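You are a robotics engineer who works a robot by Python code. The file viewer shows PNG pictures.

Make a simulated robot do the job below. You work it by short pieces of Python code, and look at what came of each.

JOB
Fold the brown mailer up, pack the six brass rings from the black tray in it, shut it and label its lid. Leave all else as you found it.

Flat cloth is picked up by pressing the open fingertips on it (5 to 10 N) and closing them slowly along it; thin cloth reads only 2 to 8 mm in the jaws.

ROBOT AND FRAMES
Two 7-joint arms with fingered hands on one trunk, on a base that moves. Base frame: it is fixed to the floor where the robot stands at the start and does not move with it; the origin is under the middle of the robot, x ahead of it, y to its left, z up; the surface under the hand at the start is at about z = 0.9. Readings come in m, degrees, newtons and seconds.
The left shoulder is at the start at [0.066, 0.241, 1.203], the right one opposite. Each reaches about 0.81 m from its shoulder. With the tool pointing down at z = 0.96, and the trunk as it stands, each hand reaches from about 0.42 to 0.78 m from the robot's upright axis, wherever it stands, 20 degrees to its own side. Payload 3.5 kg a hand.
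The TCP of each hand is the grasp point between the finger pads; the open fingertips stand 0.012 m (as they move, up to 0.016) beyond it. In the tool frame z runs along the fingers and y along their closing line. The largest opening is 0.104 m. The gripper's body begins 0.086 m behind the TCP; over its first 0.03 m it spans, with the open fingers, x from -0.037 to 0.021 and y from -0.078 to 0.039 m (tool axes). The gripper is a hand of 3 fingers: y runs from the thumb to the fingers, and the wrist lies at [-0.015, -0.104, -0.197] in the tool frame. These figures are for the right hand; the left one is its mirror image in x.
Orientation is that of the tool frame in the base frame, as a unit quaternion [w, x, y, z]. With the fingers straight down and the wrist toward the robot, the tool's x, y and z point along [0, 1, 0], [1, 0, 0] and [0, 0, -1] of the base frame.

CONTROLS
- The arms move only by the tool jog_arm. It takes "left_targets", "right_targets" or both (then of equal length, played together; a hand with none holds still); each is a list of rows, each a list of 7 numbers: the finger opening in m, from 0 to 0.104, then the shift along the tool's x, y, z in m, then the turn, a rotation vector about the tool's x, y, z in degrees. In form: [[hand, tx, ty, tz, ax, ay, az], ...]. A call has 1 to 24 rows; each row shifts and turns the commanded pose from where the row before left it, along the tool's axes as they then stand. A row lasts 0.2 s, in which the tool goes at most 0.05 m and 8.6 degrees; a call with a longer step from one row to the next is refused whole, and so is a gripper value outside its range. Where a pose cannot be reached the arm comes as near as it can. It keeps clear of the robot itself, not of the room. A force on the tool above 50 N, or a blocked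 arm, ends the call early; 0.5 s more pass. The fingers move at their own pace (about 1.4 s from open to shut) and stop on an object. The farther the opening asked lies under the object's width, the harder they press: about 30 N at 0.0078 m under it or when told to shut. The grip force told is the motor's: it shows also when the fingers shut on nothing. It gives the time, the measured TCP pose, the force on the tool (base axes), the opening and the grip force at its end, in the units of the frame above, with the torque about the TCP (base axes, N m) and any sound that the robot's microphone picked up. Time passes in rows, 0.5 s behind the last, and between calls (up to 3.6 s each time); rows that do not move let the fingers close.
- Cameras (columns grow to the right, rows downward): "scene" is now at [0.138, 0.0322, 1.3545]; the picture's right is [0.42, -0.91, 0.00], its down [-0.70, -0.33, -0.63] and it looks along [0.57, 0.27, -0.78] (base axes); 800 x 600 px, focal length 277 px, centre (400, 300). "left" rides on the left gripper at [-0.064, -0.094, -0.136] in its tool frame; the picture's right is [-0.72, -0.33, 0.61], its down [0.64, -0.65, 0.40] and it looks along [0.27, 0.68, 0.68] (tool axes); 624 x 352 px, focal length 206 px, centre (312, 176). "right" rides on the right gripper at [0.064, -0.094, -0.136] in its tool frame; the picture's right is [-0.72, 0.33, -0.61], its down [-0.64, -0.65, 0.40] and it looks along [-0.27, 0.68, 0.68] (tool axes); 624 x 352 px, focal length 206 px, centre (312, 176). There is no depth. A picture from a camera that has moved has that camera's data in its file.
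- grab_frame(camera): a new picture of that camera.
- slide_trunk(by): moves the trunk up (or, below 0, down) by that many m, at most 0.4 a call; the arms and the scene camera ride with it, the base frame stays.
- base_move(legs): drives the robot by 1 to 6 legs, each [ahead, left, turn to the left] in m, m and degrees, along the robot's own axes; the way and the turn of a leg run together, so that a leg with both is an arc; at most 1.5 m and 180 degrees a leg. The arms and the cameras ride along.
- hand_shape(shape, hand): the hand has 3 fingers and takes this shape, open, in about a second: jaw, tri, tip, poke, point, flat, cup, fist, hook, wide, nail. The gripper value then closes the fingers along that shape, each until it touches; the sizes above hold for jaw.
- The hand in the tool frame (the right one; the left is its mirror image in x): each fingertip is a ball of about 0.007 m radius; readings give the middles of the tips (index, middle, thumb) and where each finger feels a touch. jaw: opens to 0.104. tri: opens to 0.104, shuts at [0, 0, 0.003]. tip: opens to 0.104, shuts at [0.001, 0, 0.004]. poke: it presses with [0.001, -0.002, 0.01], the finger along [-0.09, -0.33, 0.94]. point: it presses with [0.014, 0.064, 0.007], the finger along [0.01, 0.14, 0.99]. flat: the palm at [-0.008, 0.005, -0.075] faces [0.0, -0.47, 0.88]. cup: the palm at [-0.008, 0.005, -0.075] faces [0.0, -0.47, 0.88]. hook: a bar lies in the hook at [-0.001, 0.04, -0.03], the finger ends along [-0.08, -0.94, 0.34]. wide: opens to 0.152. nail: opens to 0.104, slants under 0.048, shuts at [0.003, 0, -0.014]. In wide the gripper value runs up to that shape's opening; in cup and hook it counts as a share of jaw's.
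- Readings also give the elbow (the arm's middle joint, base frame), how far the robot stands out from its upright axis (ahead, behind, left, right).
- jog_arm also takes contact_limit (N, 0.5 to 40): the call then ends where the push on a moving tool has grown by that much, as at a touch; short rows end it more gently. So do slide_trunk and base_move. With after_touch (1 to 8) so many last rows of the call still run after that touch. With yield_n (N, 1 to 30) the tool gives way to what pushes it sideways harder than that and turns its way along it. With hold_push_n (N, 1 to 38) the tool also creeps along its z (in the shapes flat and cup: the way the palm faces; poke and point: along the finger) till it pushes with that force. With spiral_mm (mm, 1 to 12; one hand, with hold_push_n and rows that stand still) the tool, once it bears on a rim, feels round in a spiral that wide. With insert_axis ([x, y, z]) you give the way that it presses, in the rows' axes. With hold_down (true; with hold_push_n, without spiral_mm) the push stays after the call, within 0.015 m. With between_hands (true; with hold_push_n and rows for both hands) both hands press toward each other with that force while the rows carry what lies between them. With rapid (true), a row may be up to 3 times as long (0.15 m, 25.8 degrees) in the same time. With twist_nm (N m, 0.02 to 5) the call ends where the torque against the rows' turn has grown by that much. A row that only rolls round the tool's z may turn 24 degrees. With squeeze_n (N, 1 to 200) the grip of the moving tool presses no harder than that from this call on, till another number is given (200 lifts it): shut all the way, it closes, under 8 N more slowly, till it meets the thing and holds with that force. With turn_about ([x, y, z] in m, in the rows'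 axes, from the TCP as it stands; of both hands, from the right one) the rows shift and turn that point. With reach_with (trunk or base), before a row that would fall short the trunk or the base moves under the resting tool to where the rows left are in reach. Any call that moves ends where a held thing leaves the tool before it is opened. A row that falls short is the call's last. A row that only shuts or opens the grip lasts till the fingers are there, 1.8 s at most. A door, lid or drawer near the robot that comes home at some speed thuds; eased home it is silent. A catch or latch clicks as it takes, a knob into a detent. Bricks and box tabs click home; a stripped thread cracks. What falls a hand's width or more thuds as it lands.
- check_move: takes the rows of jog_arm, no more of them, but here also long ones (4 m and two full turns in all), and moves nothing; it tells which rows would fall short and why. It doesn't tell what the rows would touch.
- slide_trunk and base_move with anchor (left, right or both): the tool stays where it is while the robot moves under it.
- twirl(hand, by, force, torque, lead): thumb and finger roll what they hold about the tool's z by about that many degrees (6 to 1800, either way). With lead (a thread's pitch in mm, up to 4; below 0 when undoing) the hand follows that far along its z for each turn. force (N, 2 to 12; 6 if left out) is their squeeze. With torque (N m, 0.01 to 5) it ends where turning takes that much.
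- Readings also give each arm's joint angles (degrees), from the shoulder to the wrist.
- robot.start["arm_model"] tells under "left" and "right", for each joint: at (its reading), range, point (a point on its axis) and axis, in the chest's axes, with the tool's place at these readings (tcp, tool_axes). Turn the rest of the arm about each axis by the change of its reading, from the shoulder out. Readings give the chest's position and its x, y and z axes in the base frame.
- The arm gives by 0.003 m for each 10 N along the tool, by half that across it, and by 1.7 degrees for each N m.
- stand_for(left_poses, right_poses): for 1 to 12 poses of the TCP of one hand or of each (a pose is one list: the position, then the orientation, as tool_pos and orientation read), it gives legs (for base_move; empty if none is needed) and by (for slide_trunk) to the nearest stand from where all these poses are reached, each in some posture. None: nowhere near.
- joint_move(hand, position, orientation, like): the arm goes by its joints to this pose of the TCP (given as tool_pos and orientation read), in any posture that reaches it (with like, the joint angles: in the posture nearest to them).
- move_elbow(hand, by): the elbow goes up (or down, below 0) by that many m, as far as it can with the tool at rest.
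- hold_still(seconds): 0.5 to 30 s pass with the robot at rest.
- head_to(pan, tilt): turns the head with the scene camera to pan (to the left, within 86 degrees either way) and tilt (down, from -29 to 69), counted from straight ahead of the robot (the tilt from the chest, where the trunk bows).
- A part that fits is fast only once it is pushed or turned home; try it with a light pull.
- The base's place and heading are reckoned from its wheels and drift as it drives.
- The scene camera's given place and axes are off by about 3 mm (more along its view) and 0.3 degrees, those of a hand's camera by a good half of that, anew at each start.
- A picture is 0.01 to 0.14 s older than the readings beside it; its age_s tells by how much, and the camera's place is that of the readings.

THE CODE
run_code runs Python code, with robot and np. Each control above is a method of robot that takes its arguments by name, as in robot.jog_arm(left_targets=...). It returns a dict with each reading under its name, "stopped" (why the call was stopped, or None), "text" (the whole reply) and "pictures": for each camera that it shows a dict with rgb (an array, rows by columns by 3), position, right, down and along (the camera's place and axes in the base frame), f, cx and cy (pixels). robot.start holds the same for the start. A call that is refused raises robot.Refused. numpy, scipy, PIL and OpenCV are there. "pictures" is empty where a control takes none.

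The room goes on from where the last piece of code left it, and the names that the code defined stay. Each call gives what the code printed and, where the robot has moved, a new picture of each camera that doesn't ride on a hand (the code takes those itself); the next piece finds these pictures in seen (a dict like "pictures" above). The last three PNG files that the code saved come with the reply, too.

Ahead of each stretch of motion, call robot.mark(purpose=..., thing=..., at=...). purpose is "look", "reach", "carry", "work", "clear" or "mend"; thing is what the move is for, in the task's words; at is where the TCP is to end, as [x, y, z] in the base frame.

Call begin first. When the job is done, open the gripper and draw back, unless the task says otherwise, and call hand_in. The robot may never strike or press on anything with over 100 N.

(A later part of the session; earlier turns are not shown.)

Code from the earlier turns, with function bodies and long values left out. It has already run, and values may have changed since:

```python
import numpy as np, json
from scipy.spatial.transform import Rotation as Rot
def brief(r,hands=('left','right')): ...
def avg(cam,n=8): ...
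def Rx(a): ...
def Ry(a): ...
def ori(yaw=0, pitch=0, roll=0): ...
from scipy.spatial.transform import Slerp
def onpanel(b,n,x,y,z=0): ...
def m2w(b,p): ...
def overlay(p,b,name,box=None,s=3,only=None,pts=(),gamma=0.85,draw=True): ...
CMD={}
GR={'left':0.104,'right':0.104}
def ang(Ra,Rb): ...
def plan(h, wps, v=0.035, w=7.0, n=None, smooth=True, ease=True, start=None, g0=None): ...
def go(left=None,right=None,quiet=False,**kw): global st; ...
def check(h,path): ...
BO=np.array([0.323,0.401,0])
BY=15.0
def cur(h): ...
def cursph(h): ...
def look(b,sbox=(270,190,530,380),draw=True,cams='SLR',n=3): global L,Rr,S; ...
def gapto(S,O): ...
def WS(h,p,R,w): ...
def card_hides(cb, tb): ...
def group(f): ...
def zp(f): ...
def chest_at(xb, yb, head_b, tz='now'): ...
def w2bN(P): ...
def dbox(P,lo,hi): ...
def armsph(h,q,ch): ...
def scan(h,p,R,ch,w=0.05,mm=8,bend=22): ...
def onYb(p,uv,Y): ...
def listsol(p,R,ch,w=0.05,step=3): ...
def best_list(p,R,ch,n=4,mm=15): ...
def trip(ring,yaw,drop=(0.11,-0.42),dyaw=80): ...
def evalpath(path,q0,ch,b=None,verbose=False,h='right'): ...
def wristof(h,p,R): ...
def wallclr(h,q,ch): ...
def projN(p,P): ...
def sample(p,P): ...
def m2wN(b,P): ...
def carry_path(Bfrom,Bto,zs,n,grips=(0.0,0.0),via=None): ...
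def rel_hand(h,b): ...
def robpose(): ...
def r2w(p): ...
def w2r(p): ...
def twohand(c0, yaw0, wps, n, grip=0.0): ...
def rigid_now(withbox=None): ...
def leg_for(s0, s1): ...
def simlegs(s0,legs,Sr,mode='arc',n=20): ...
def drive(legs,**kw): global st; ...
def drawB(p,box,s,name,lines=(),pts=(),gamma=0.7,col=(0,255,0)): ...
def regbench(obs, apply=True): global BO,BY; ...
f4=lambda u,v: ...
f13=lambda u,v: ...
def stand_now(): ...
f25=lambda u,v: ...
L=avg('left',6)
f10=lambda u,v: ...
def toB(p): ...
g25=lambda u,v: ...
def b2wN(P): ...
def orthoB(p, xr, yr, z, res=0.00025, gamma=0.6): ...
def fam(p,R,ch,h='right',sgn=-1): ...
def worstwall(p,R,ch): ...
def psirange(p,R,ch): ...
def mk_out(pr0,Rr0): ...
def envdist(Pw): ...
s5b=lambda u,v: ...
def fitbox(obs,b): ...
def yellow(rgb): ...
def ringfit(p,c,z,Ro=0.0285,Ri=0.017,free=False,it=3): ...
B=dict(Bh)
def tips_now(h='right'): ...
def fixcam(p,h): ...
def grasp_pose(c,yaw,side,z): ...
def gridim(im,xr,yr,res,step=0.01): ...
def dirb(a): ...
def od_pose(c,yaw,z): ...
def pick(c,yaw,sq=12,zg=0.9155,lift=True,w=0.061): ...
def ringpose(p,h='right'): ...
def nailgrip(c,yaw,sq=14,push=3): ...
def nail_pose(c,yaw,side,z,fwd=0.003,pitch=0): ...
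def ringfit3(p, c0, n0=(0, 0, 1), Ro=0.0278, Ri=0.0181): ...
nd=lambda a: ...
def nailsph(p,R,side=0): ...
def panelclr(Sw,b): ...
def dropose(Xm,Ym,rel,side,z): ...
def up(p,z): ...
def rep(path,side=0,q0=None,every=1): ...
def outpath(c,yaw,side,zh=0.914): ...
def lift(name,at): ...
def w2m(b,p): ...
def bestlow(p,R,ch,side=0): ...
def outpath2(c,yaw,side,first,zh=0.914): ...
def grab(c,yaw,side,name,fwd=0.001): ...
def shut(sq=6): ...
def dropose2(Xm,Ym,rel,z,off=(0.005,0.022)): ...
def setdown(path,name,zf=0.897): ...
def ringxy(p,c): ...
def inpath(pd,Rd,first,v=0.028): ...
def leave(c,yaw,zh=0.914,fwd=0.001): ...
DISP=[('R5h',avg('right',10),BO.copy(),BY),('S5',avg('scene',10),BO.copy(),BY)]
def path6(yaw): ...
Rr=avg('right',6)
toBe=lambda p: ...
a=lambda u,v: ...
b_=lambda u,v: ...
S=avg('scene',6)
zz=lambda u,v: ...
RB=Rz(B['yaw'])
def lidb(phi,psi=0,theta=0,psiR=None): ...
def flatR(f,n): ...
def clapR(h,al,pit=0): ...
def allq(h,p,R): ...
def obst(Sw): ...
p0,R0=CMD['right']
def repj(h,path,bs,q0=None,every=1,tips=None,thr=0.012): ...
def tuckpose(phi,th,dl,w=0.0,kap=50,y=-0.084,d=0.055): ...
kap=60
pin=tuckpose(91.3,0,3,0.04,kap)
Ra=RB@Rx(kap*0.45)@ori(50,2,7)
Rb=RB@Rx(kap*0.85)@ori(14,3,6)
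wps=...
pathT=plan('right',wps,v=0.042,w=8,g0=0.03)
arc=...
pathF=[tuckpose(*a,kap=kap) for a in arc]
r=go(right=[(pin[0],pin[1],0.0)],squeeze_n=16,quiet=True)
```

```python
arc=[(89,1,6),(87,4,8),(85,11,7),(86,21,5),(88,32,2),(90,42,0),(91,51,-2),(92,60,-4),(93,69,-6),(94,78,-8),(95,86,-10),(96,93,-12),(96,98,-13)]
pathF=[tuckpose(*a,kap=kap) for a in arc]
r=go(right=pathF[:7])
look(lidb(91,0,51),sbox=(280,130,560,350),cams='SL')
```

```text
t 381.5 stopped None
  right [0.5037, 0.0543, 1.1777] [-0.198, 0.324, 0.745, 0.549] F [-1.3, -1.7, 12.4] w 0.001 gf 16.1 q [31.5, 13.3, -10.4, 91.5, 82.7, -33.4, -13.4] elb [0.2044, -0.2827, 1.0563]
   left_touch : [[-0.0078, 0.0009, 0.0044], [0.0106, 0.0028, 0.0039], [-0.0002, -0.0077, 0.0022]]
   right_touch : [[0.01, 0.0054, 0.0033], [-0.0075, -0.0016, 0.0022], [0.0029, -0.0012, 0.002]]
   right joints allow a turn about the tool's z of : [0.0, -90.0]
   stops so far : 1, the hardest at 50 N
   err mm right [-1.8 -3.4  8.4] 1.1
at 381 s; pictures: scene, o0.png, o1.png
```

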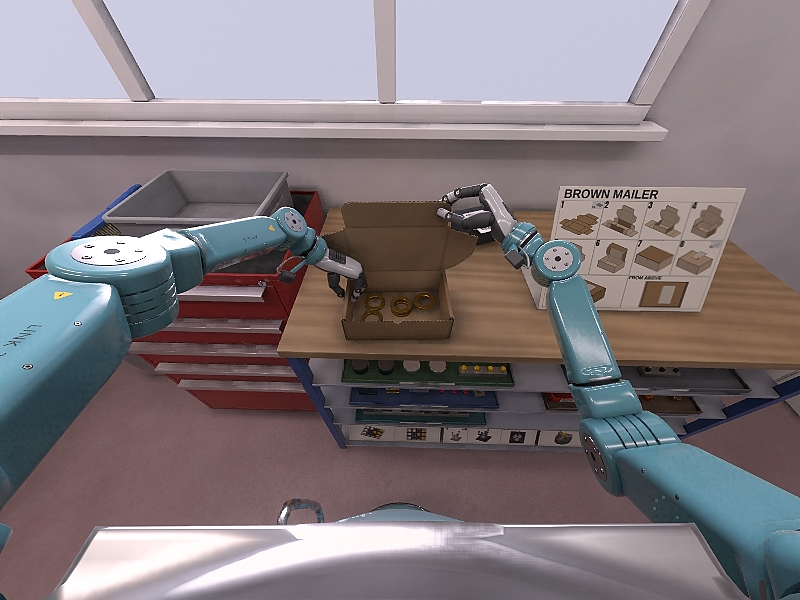

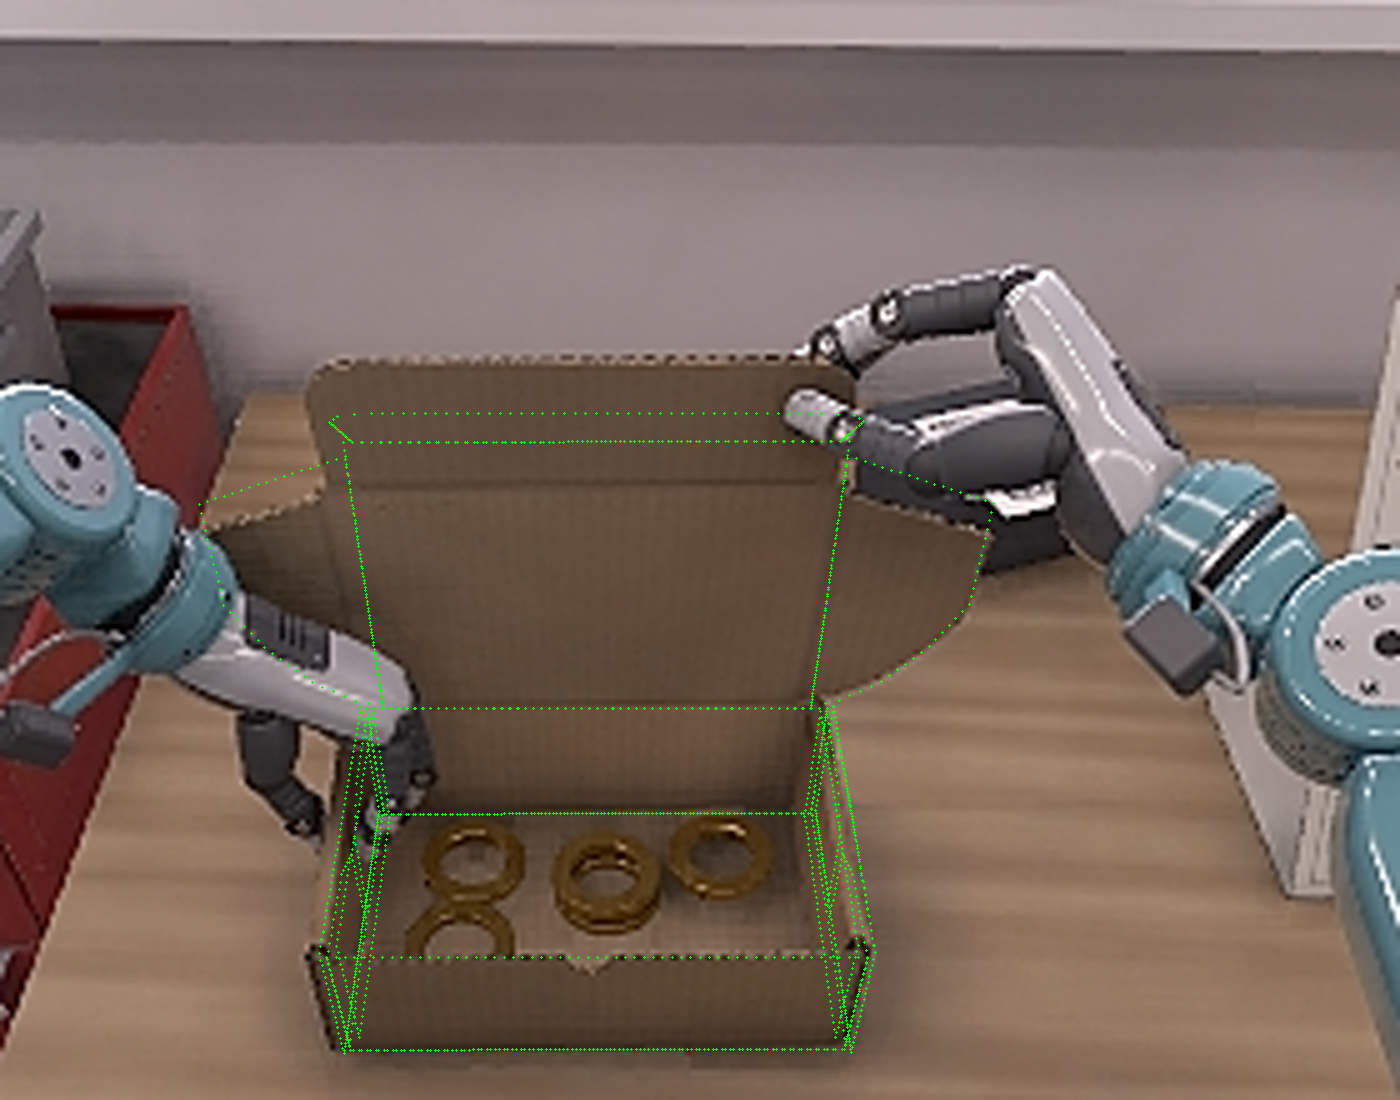

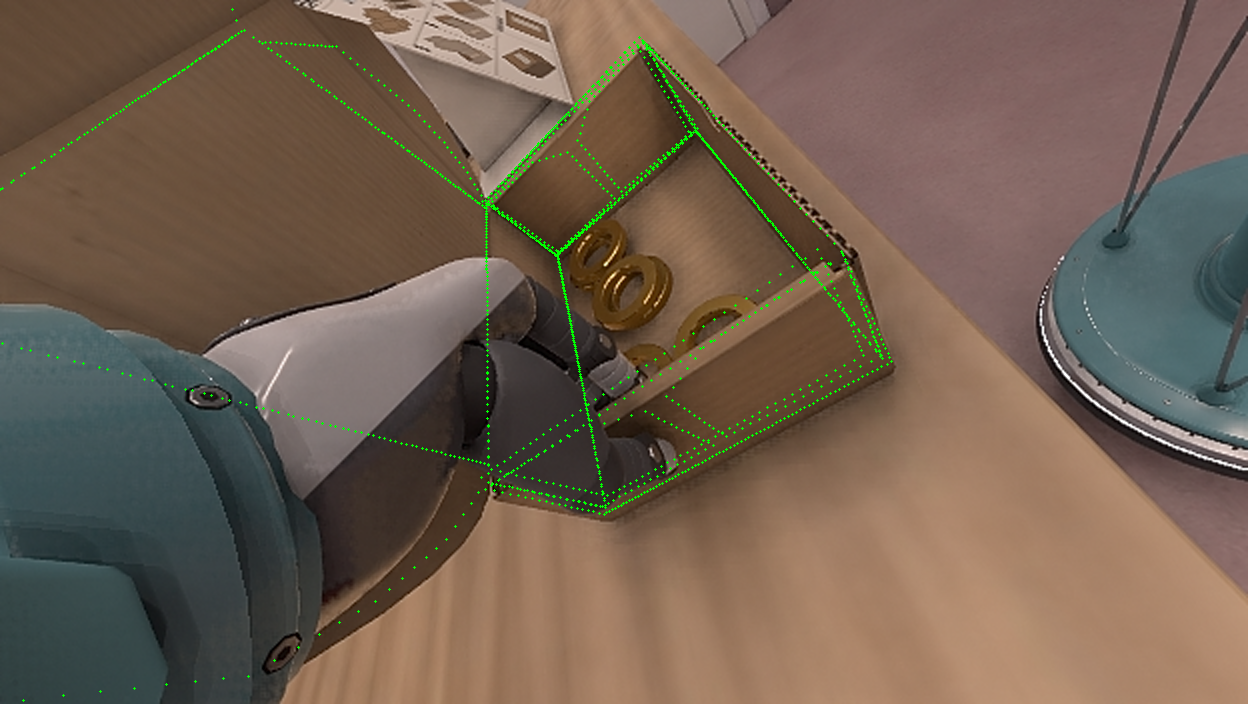

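```python
print(r['right_torque'],r['left_wrist_force'],r['right_fingertips'])
r_=robot.check_move(right_targets=[[0,0,0,0,0,0,0]]); 
p,R=cur('right')
for t in r['right_touch']: print(np.round(w2m(B,p+R@np.array(t)),4))
print('F box',np.round(RB.T@np.array(r['right_wrist_force']),1),'T box',np.round(RB.T@np.array(r['right_torque']),3))
for phi,th in [(76,15),(78,20),(80,25),(74,10)]:
    b=lidb(phi,0,th); print(phi,th,[np.round((projN(S,onpanel(b,'tuck',d,0.0)[None])[0]-[280,130])*5) for d in (0,0.072)])
b=lidb(78,0,20)
overlay(Rr,b,'o2.png',s=2); overlay(L,b,'o1.png',s=2); overlay(S,b,'o0.png',(310,170,510,290),7)
```

```text
[0.05, 0.08, -0.03] [0.0, 0.9, -0.2] [[0.009, 0.0099, 0.0035], [-0.0098, 0.0033, 0.0046], [0.0059, -0.0048, 0.0003]]
[ 0.0356 -0.0817  0.2869]
[ 0.0403 -0.0908  0.271 ]
[ 0.0344 -0.0859  0.2781]
F box [-1.8 -1.2 12.4] T box [ 0.074  0.058 -0.03 ]
76 15 [array([597., 504.]), array([596., 412.])]
78 20 [array([597., 494.]), array([596., 410.])]
80 25 [array([597., 485.]), array([596., 410.])]
74 10 [array([597., 514.]), array([596., 413.])]
at 381 s; pictures: scene, o2.png, o1.png, o0.png
```

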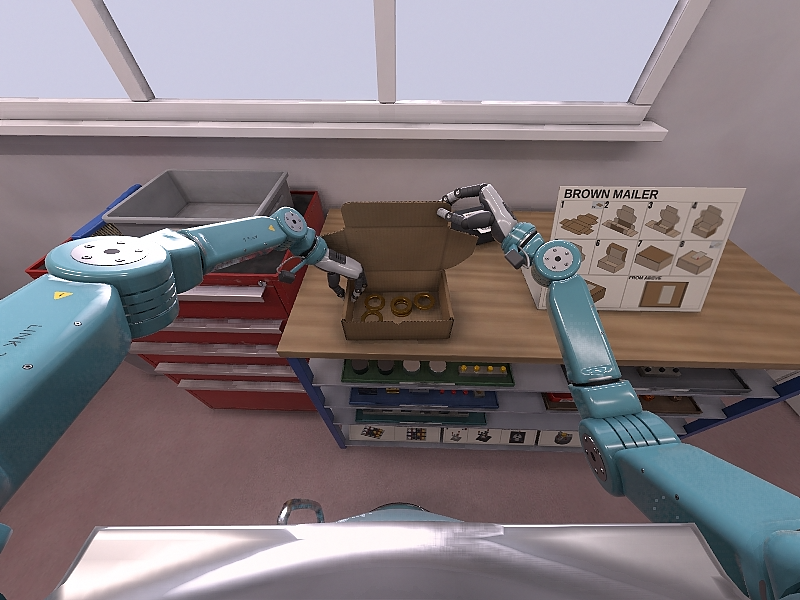

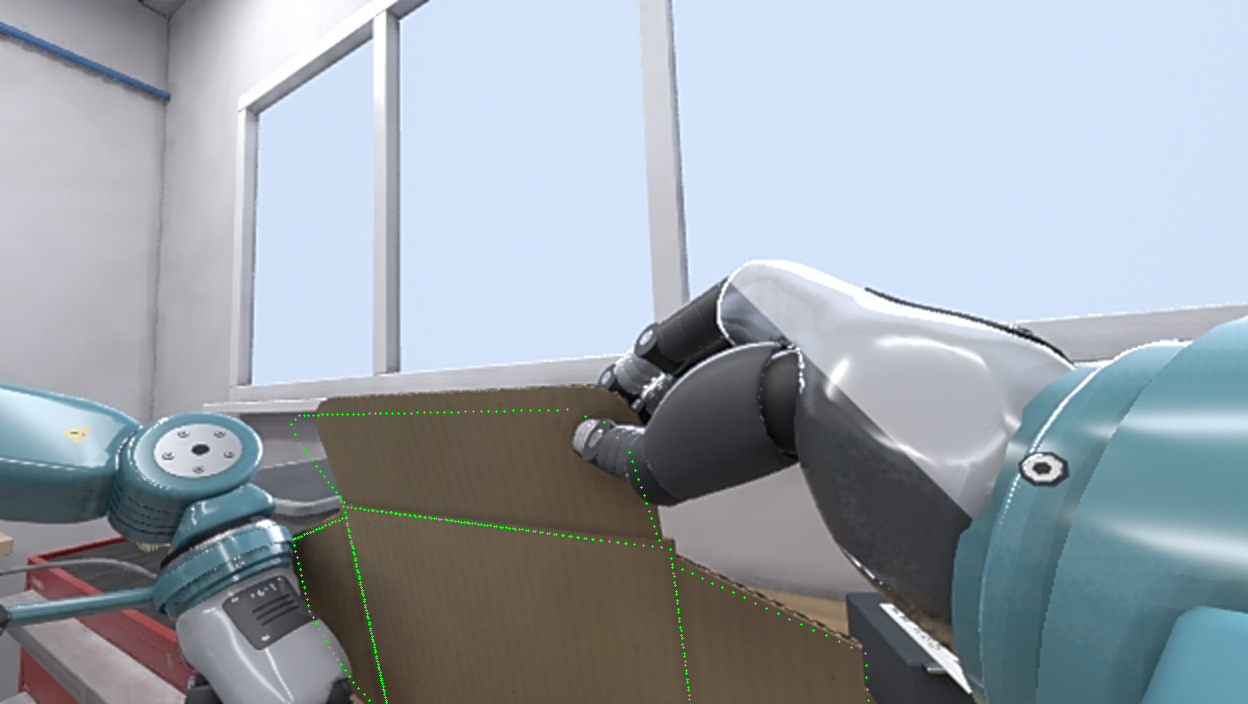

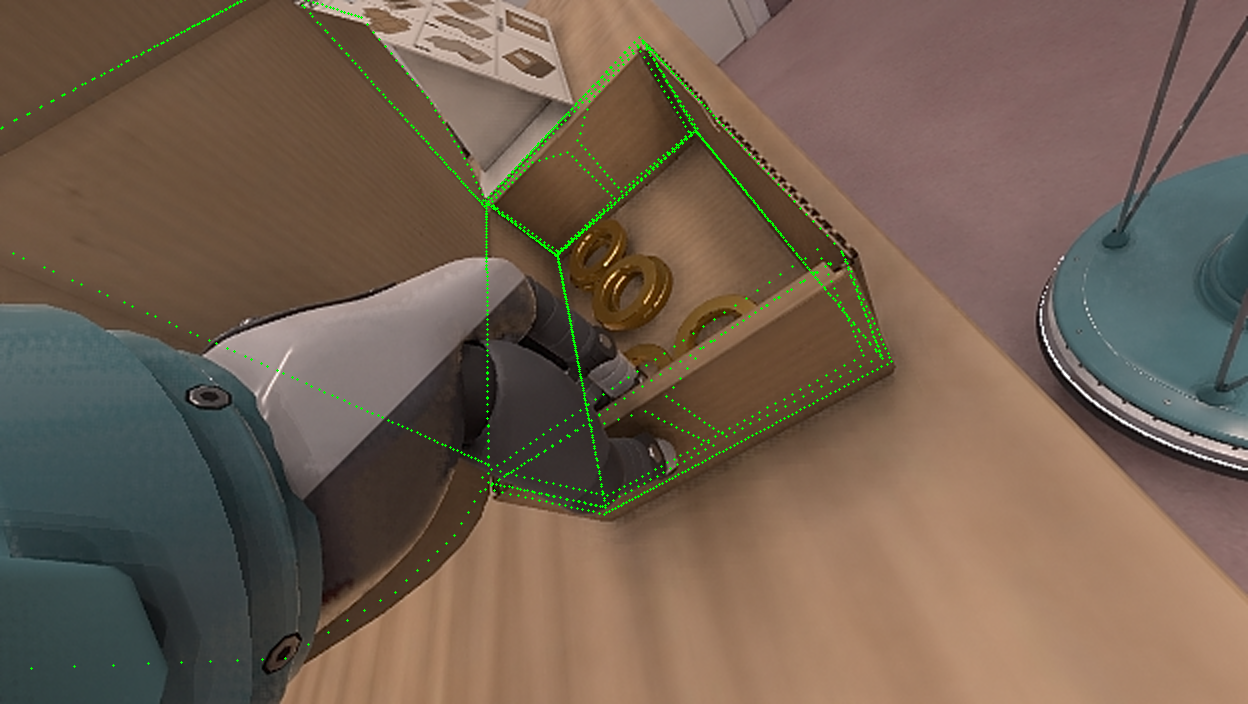

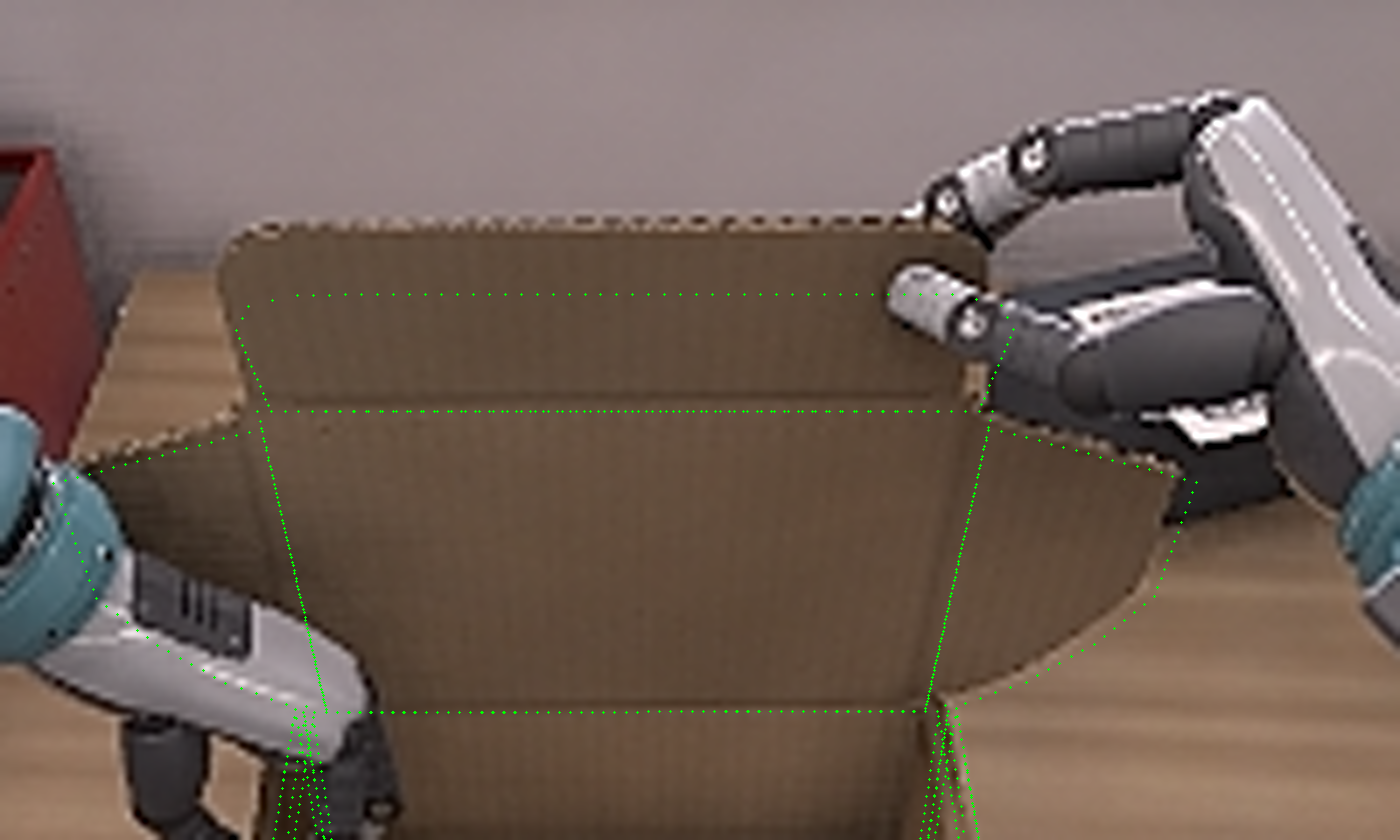

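```python
r=robot.hold_still(seconds=0.8); st=r; brief(r)
print('F box',np.round(RB.T@np.array(r.get('right_mean force',r['right_wrist_force'])),2),'T box',np.round(RB.T@np.array(r['right_torque']),3),'left',np.round(RB.T@np.array(r.get('left_mean force',r['left_wrist_force'])),2))
print(np.round(w2m(B,cur('right')[0]),4),np.round(w2m(B,CMD['right'][0]),4))
Rr=avg('right',3)
for phi,th in [(77.5,5)]: overlay(Rr,lidb(phi,0,th),'o2.png',s=2)
```

```text
t 382.3 stopped None
  left [0.414, 0.244, 0.9531] [0.0, 0.97, 0.244, 0.002] F [0.6, 0.3, -0.5] w 0.0041 gf 21.7 q [83.2, 17.9, -106.5, 42.2, -43.2, 54.1, 103.9] elb [0.1118, 0.3371, 1.2438]
  right [0.5034, 0.0551, 1.1761] [-0.197, 0.323, 0.745, 0.549] F [-1.3, -1.7, 10.5] w 0.0013 gf 16.4 q [31.7, 13.2, -10.4, 91.3, 82.9, -33.5, -13.7] elb [0.1988, -0.2831, 1.0587]
   left_mean force : [0.79, 0.61, -1.31]
   left_touch : [[-0.0074, 0.0011, 0.0043], [0.0107, 0.0031, 0.0037], [-0.002, -0.0082, 0.0015]]
   right_mean force : [-1.53, -1.6, 12.39]
   right_touch : [[0.0083, 0.0043, 0.0029], [-0.0086, -0.0019, 0.0017], [0.0033, -0.0009, 0.002]]
   stops so far : 1, the hardest at 50 N
F box [-1.98 -0.99 12.39] T box [0.075 0.09  0.03 ] left [ 0.95  0.31 -1.31]
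[ 0.0362 -0.0883  0.2761] [ 0.0391 -0.0866  0.2693]
at 382 s; pictures: scene, o2.png
```

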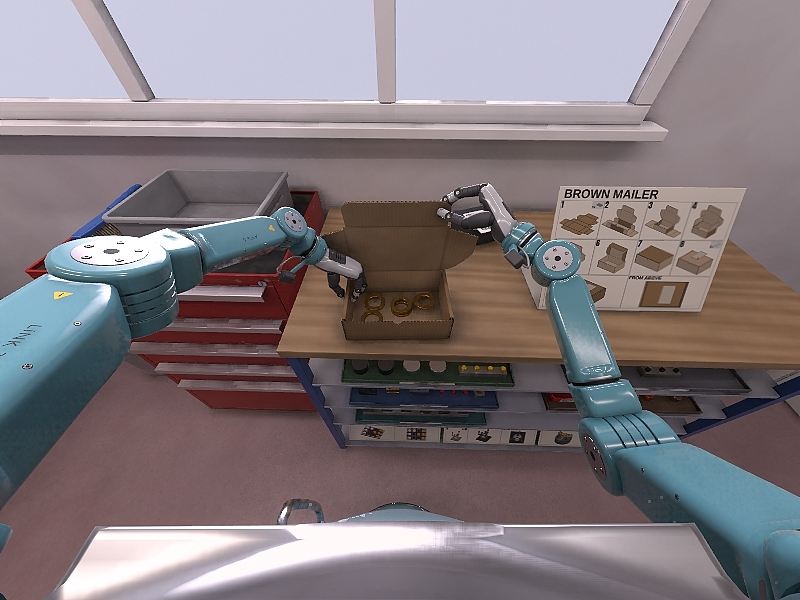

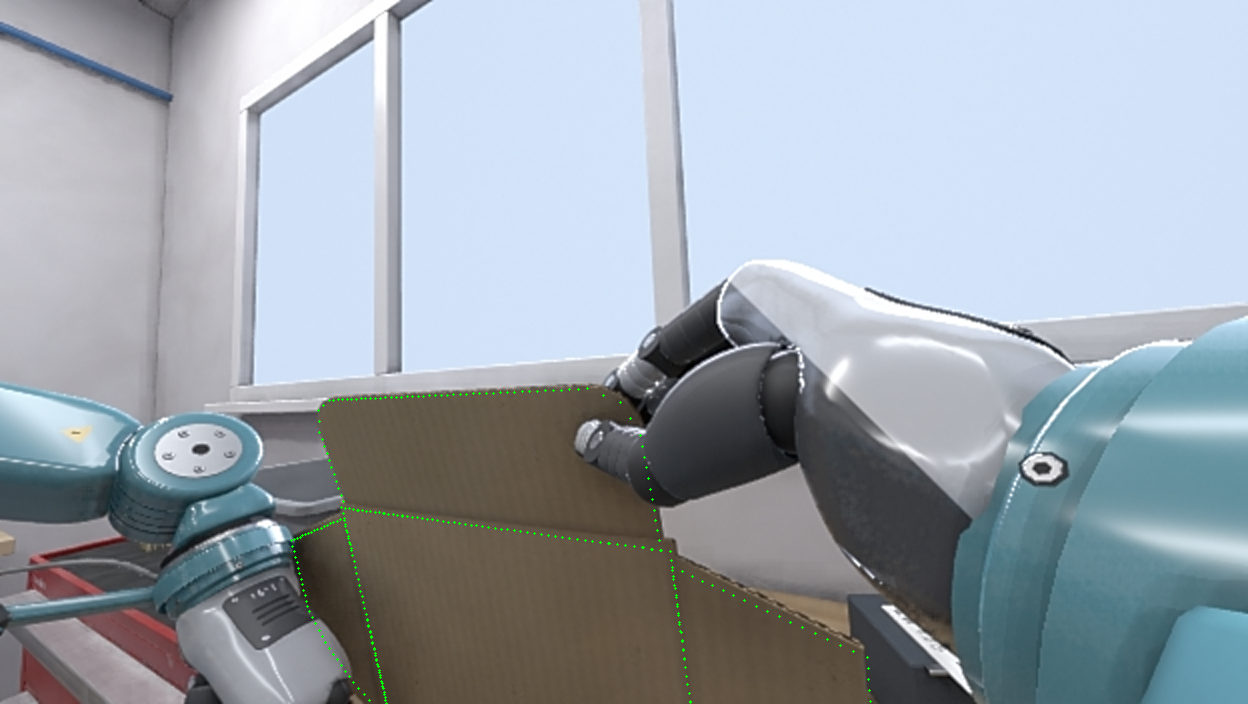

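```python
pc,Rc=CMD['right'][:2]
r=go(right=[(pc,Rc,0.0)]*2,squeeze_n=26,quiet=True); print(r['right_finger_force'],r['right_mean force'],r['right_touch'])
r=go(right=[(pc+RB@np.array([0.0,0,-dz]),Rc,0.0) for dz in (0.0065,0.013)],contact_limit=14)
print('F box',np.round(RB.T@np.array(r['right_wrist_force']),2),'T box',np.round(RB.T@np.array(r['right_torque']),3),np.round(w2m(B,cur('right')[0]),4))
look(lidb(90,0,55),sbox=(280,130,560,350),cams='SR')
```

```text
26.0 [-1.35, -1.12, 11.78] [[0.007, 0.0047, 0.0031], [-0.0115, -0.0022, 0.0019], [0.0032, -0.0001, 0.002]]
t 384.4 stopped None
  right [0.5025, 0.0535, 1.1706] [-0.194, 0.321, 0.743, 0.554] F [-3.2, -1.8, 21.5] w 0.0012 gf 25.6 q [30.8, 12.7, -9.9, 90.7, 85.2, -33.1, -17.2] elb [0.1981, -0.2784, 1.0552]
   left_touch : [[-0.006, 0.0006, 0.0035], [0.0112, 0.0034, 0.0043], [-0.0012, -0.0082, 0.0018]]
   right_touch : [[0.0068, 0.0064, 0.0036], [-0.0078, 0.0003, 0.0025], [0.007, 0.0037, 0.0009]]
   right joints allow a turn about the tool's z of : [0.0, -90.0]
   stops so far : 1, the hardest at 50 N
   err mm right [-3.  -4.2 14.3] 1.9
F box [-3.62 -0.62 21.5 ] T box [-0.022 -0.12   0.05 ] [ 0.0348 -0.0895  0.2706]
at 384 s; pictures: scene, o0.png, o2.png
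```

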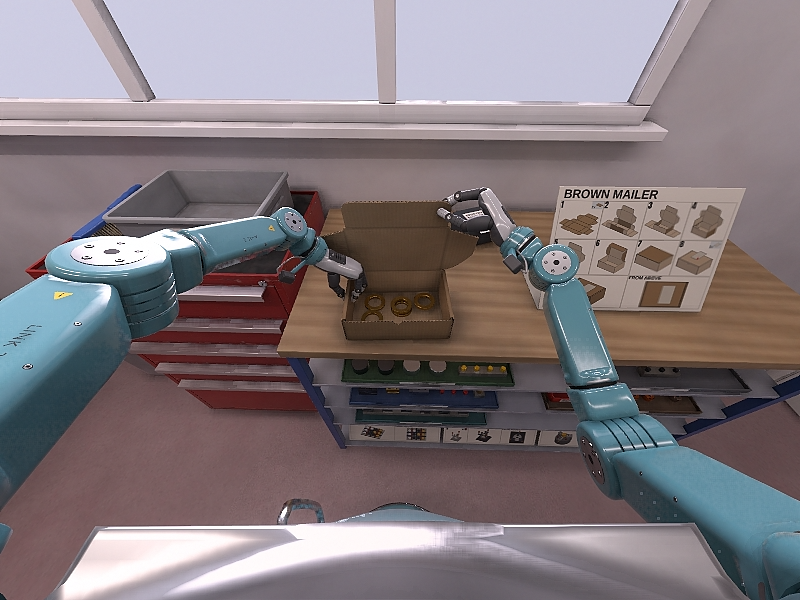

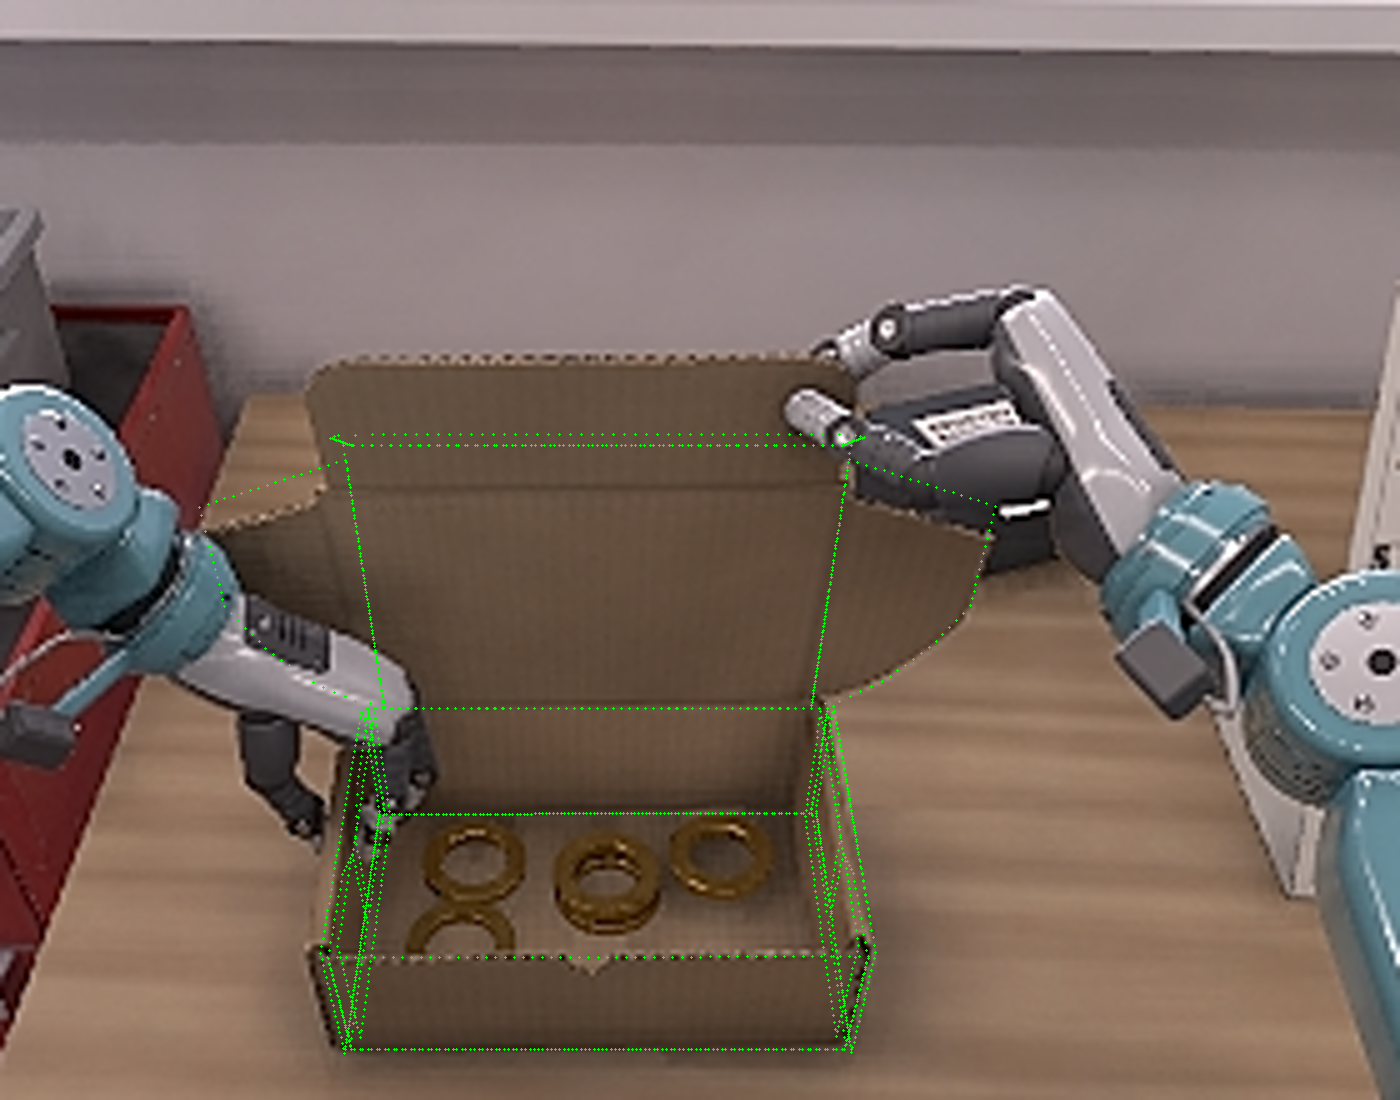

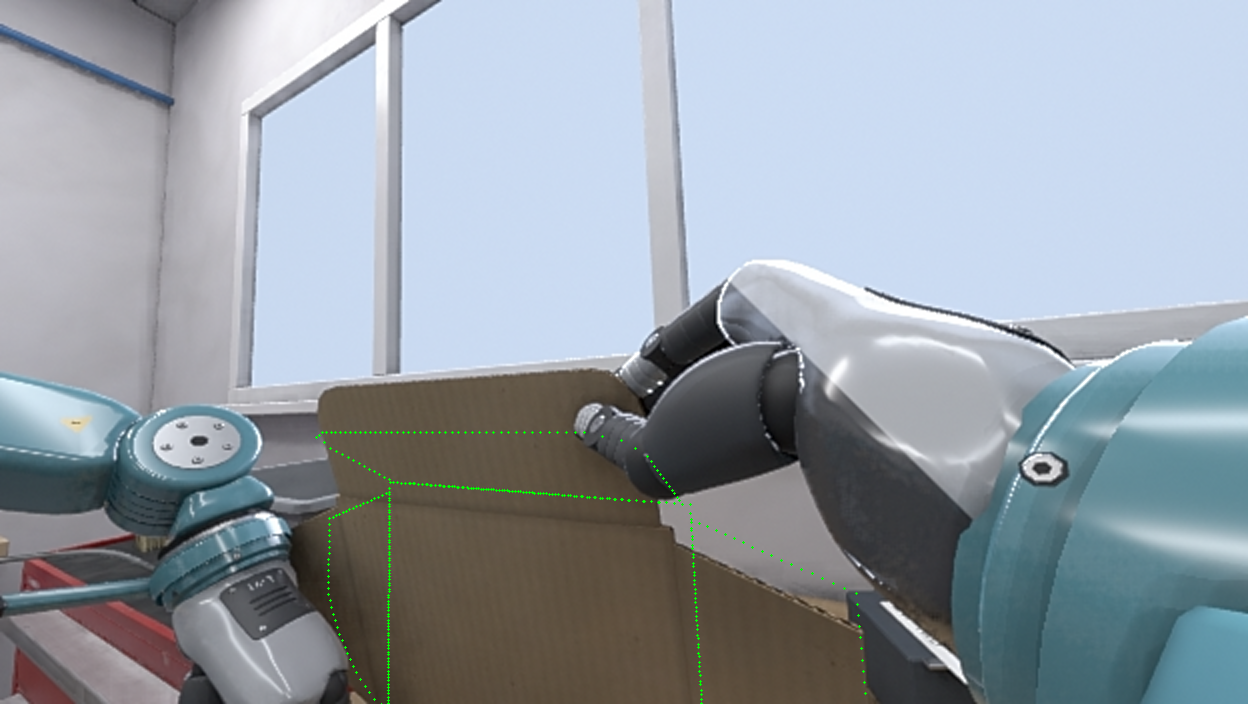

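```python
pc,Rc=CMD['right'][:2]
robot.mark(purpose='mend',thing='brown mailer (tuck flap)',at=[float(v) for v in np.round(pc+[0,0,0.024],3)])
r=go(right=[(pc+[0,0,dz],Rc,0.0) for dz in (0.008,0.017,0.024,0.024,0.024)],squeeze_n=12)
print('F box',np.round(RB.T@np.array(r['right_mean force']),2),'T box',np.round(RB.T@np.array(r['right_torque']),3),np.round(w2m(B,cur('right')[0]),4),r['right_fingertips'])
look(lidb(77.5,0,5),sbox=(280,130,560,350),cams='SR')
```

```text
t 386.5 stopped None
  right [0.5055, 0.0579, 1.1803] [-0.199, 0.327, 0.747, 0.543] F [-0.5, 1.3, -0.1] w 0.0001 gf 12.2 q [32.4, 13.6, -11.0, 92.0, 80.1, -33.7, -10.1] elb [0.2081, -0.2831, 1.0589]
   left_mean force : [-1.35, -2.39, 2.02]
   left_touch : [[-0.0059, 0.0001, 0.004], [0.0117, 0.0031, 0.0039], [-0.0009, -0.0081, 0.0022]]
   right_mean force : [1.16, 0.91, 0.09]
   right_touch : [[0.0081, 0.0051, 0.003], [-0.0073, -0.0023, 0.0015], [0.0054, 0.0006, 0.0019]]
   right joints allow a turn about the tool's z of : [0.0, -100.0]
   stops so far : 1, the hardest at 50 N
   err mm right [-0.   0.2 -0. ] 0.3
F box [1.4  0.47 0.09] T box [-0.04   0.067  0.04 ] [ 0.0392 -0.0864  0.2803] [[0.0061, 0.0087, 0.0036], [-0.0107, 0.0023, 0.0038], [0.0082, -0.0033, 0.0008]]
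at 387 s; pictures: scene, o0.png, o2.png
```

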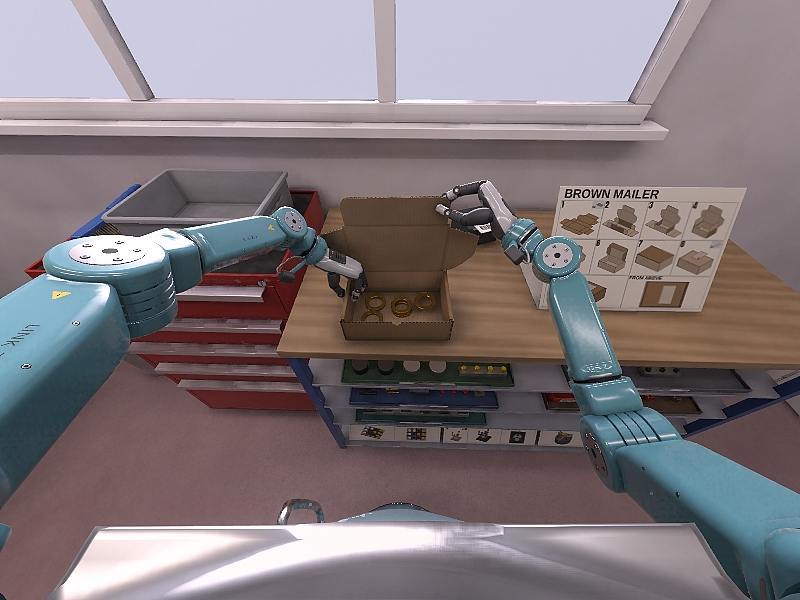

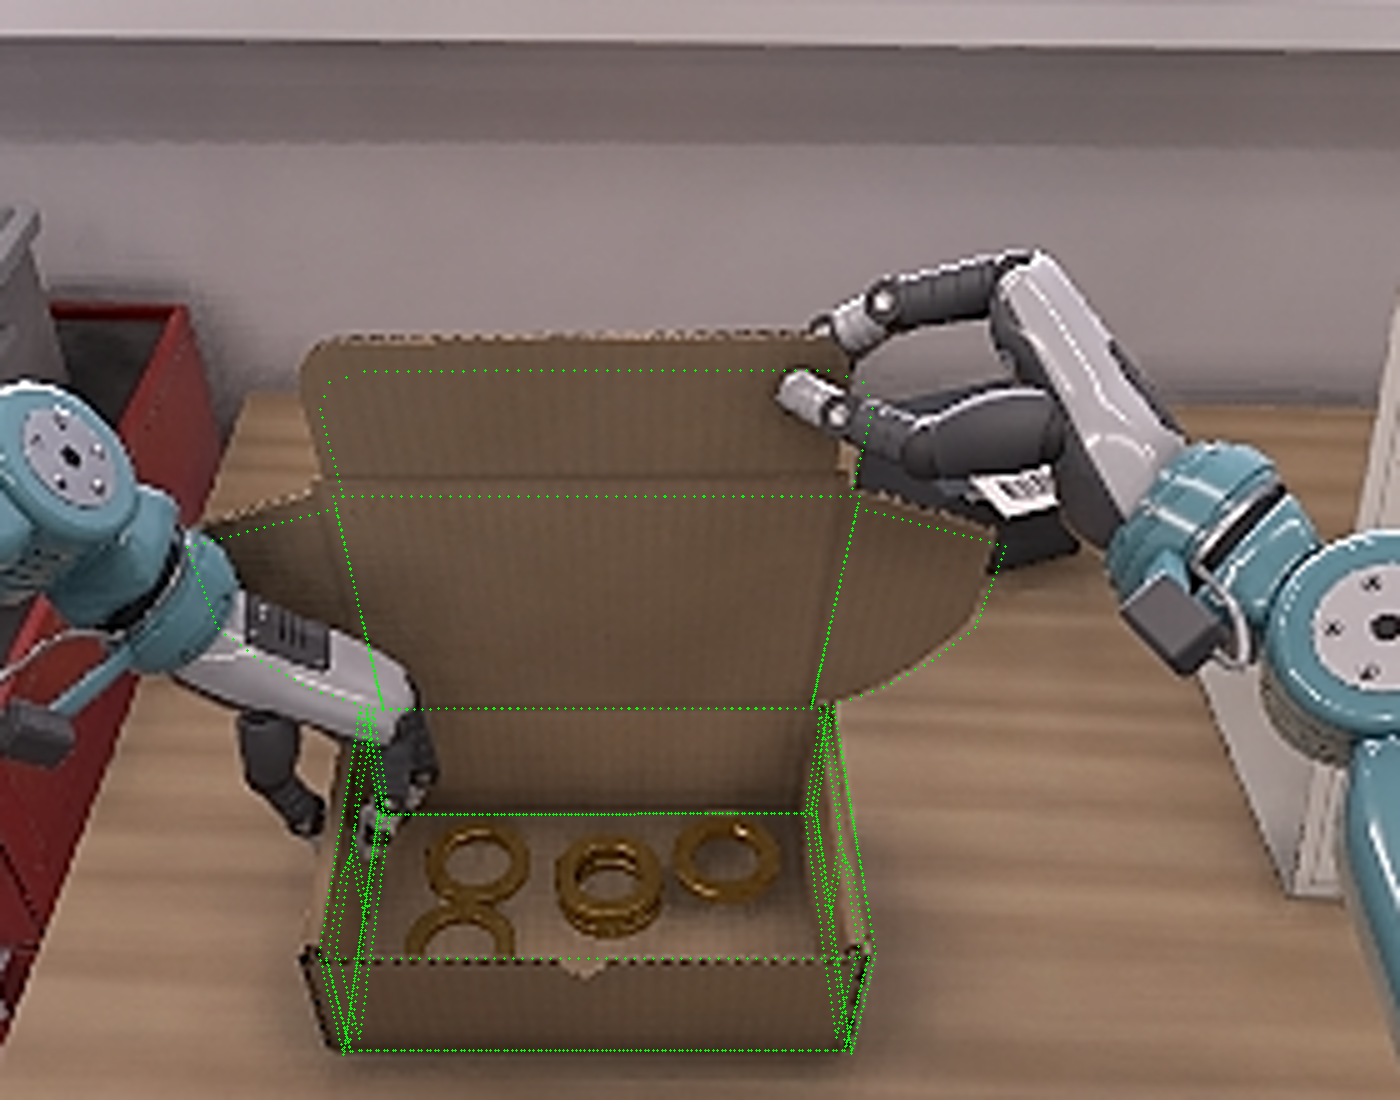

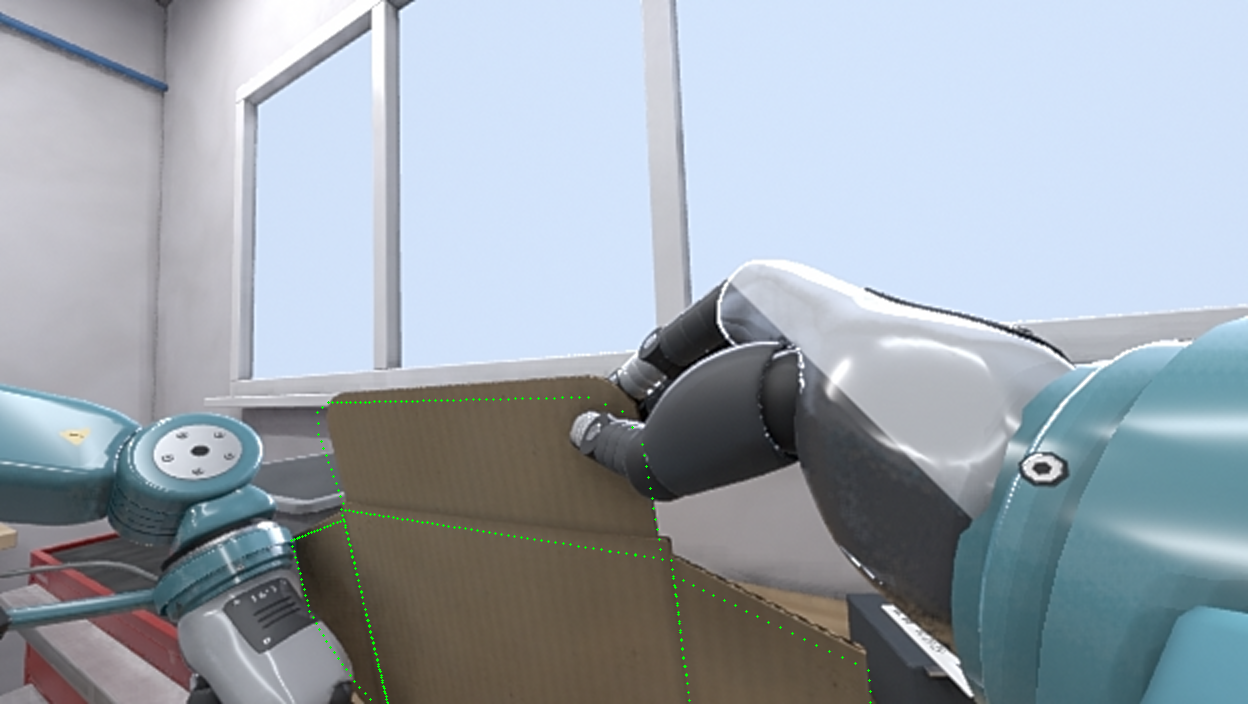

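```python
pl0,Rl0=CMD['left']; print(np.round(w2m(B,pl0),3))
RLs=clapR('left',0); pLs=m2w(B,[-0.07,-0.012,0.168])
sl=Slerp([0,1],Rot.from_matrix([Rl0,RLs])); Rm=lambda t:sl(t).as_matrix()
print(ang(Rl0,RLs))
pathL=plan('left',[(m2w(B,[0.002,0.119,0.078]),Rl0,0.03),(m2w(B,[-0.018,0.115,0.115]),Rm(0.06),0.032),(m2w(B,[-0.05,0.07,0.15]),Rm(0.45),0.05),(pLs,RLs,0.09)],v=0.04,w=8,g0=0.03)
bq=lidb(77.5,0,3)
qq=repj('left',pathL,bq); check('left',pathL)
print([round(gapto(WS('left',*a),cursph('right')),3) for a in pathL])
```

```text
[0.016 0.119 0.052]
131.5956777401793
0 [0.006 0.119 0.07 ] [86, 22, -107, 51, -46, 52, 109] 40 ['fing-eBL:11', 'flange-wL:9', 'thumb-oL:12', 'fing-lL:11', 'fing-iL:7']
1 [-0.014  0.117  0.108] [91, 29, -107, 65, -45, 48, 118] 39 []
2 [-0.023  0.111  0.122] [91, 33, -108, 69, -41, 45, 121] 39 []
3 [-0.029  0.104  0.13 ] [89, 36, -104, 73, -40, 42, 125] 42 []
4 [-0.035  0.098  0.136] [88, 38, -105, 76, -35, 37, 126] 42 []
5 [-0.039  0.091  0.141] [85, 41, -101, 80, -34, 34, 129] 42 []
6 [-0.043  0.085  0.144] [81, 43, -97, 83, -33, 30, 132] 40 []
7 [-0.047  0.078  0.147] [76, 45, -93, 86, -32, 25, 134] 37 []
8 [-0.05  0.07  0.15] [71, 46, -88, 89, -30, 20, 136] 35 []
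9 [-0.053  0.062  0.153] [66, 47, -84, 92, -28, 15, 137] 35 []
10 [-0.056  0.054  0.156] [60, 47, -80, 95, -22, 9, 134] 38 []
11 [-0.058  0.046  0.158] [52, 46, -72, 98, -29, 4, 142] 29 []
12 [-0.061  0.038  0.161] [45, 44, -66, 101, -3, -1, 116] 42 []
13 [-0.063  0.029  0.163] [36, 40, -57, 103, -6, -6, 118] 40 []
14 [-0.065  0.02   0.165] [28, 35, -50, 105, -12, -10, 122] 38 []
15 [-0.067  0.011  0.166] [22, 29, -45, 107, -19, -14, 128] 37 []
16 [-0.069  0.002  0.167] [15, 22, -40, 108, -21, -17, 125] 36 []
17 [-0.07  -0.008  0.168] [10, 13, -36, 108, -25, -19, 126] 36 []
18 [-0.07  -0.012  0.168] [8, 9, -34, 107, -27, -19, 126] 32 []
(0.059, 'bench') 30
check left every row is in reach
left fingertips at the last pose, as now bent (base frame): [[0.383, 0.091, 1.074], [0.386, 0.094, 1.056], [0.37, 0.08, 1.067]]
[np.float64(0.201), np.float64(0.186), np.float64(0.181), np.float64(0.178), np.float64(0.173), np.float64(0.168), np.float64(0.164), np.float64(0.161), np.float64(0.158), np.float64(0.155), np.float64(0.148), np.float64(0.142), np.float64(0.137), np.float64(0.133), np.float64(0.13), np.float64(0.128), np.float64(0.126), np.float64(0.125), np.float64(0.125)]
at 387 s; pictures: scene
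```

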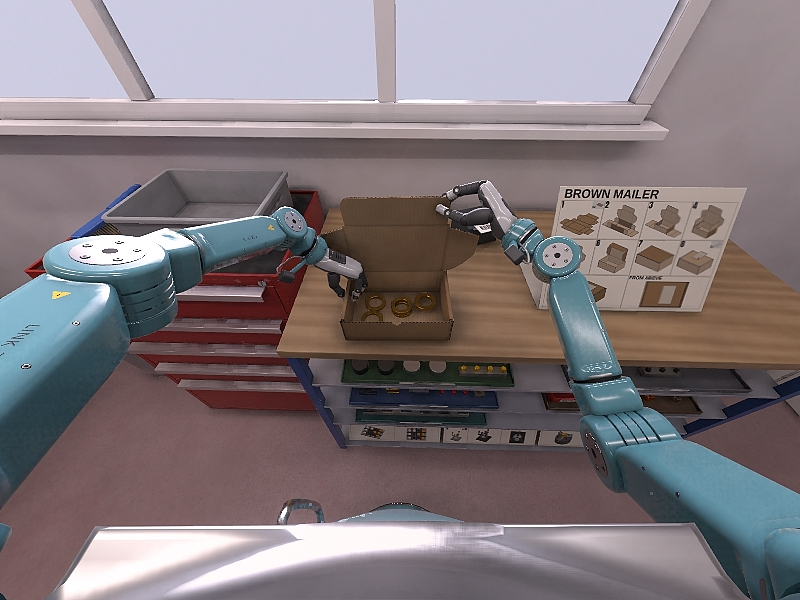

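```python
pc,Rc=CMD['right'][:2]
robot.mark(purpose='clear',thing='brown mailer (left wall)',at=[float(v) for v in np.round(pl0,3)])
r=go(left=[(pl0,Rl0,0.03)]*3,right=[(pc+[0,0,-0.0035],Rc,0.0)]*3,quiet=True); print(r['left_gripper_width'],r.get('left_touch'))
robot.mark(purpose='reach',thing='brown mailer (lid, to back it)',at=[float(v) for v in np.round(pLs,3)])
r=go(left=pathL)
if not r['stopped']:
    r=robot.hand_shape(shape='flat',hand='left'); st=r; brief(r); print(r['left_fingertips'],r['left_gripper_width'],r['left_shape'])
    GR['left']=0.104
look(bq,sbox=(280,130,560,350),cams='SLR')
```

```text
0.028 None
t 392.8 stopped None
  left [0.3779, 0.0913, 1.0675] [0.66, 0.258, 0.658, -0.255] F [-0.5, -0.3, 0.3] w 0.0889 gf 0.1 q [7.7, 9.8, -34.4, 107.3, -28.9, -19.0, 128.0] elb [-0.1085, 0.2254, 1.0085]
   right_touch : [[0.0078, 0.0056, 0.0025], [-0.0078, -0.0023, 0.0031], [0.0059, 0.0022, 0.0013]]
   left joints allow a turn about the tool's z of : [20.0, -150.0]
   stops so far : 1, the hardest at 50 N
   err mm left [ 0.2  0.2 -0.5] 0.4
t 393.7 stopped None
  left [0.3782, 0.091, 1.0673] [0.659, 0.258, 0.659, -0.255] F [-0.5, 0.6, -0.4] w 0.0958 gf 0.0 q [7.8, 9.8, -34.4, 107.2, -28.8, -18.9, 128.0] elb [-0.1034, 0.2238, 1.0071]
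  right [0.5033, 0.0568, 1.1791] [-0.198, 0.328, 0.747, 0.543] F [1.3, -0.6, -0.6] w 0.0003 gf 11.7 q [32.1, 13.6, -10.9, 91.8, 80.7, -33.6, -10.9] elb [0.2048, -0.2843, 1.0593]
   right_touch : [[0.0086, 0.0059, 0.0031], [-0.0079, -0.0019, 0.0022], [0.0072, 0.0024, 0.0016]]
   stops so far : 1, the hardest at 50 N
[[-0.0109, 0.0947, -0.0243], [0.0107, 0.1006, -0.0144], [-0.0495, 0.0515, -0.0437]] 0.0958 flat
at 394 s; pictures: scene, o0.png, o1.png, o2.png
```

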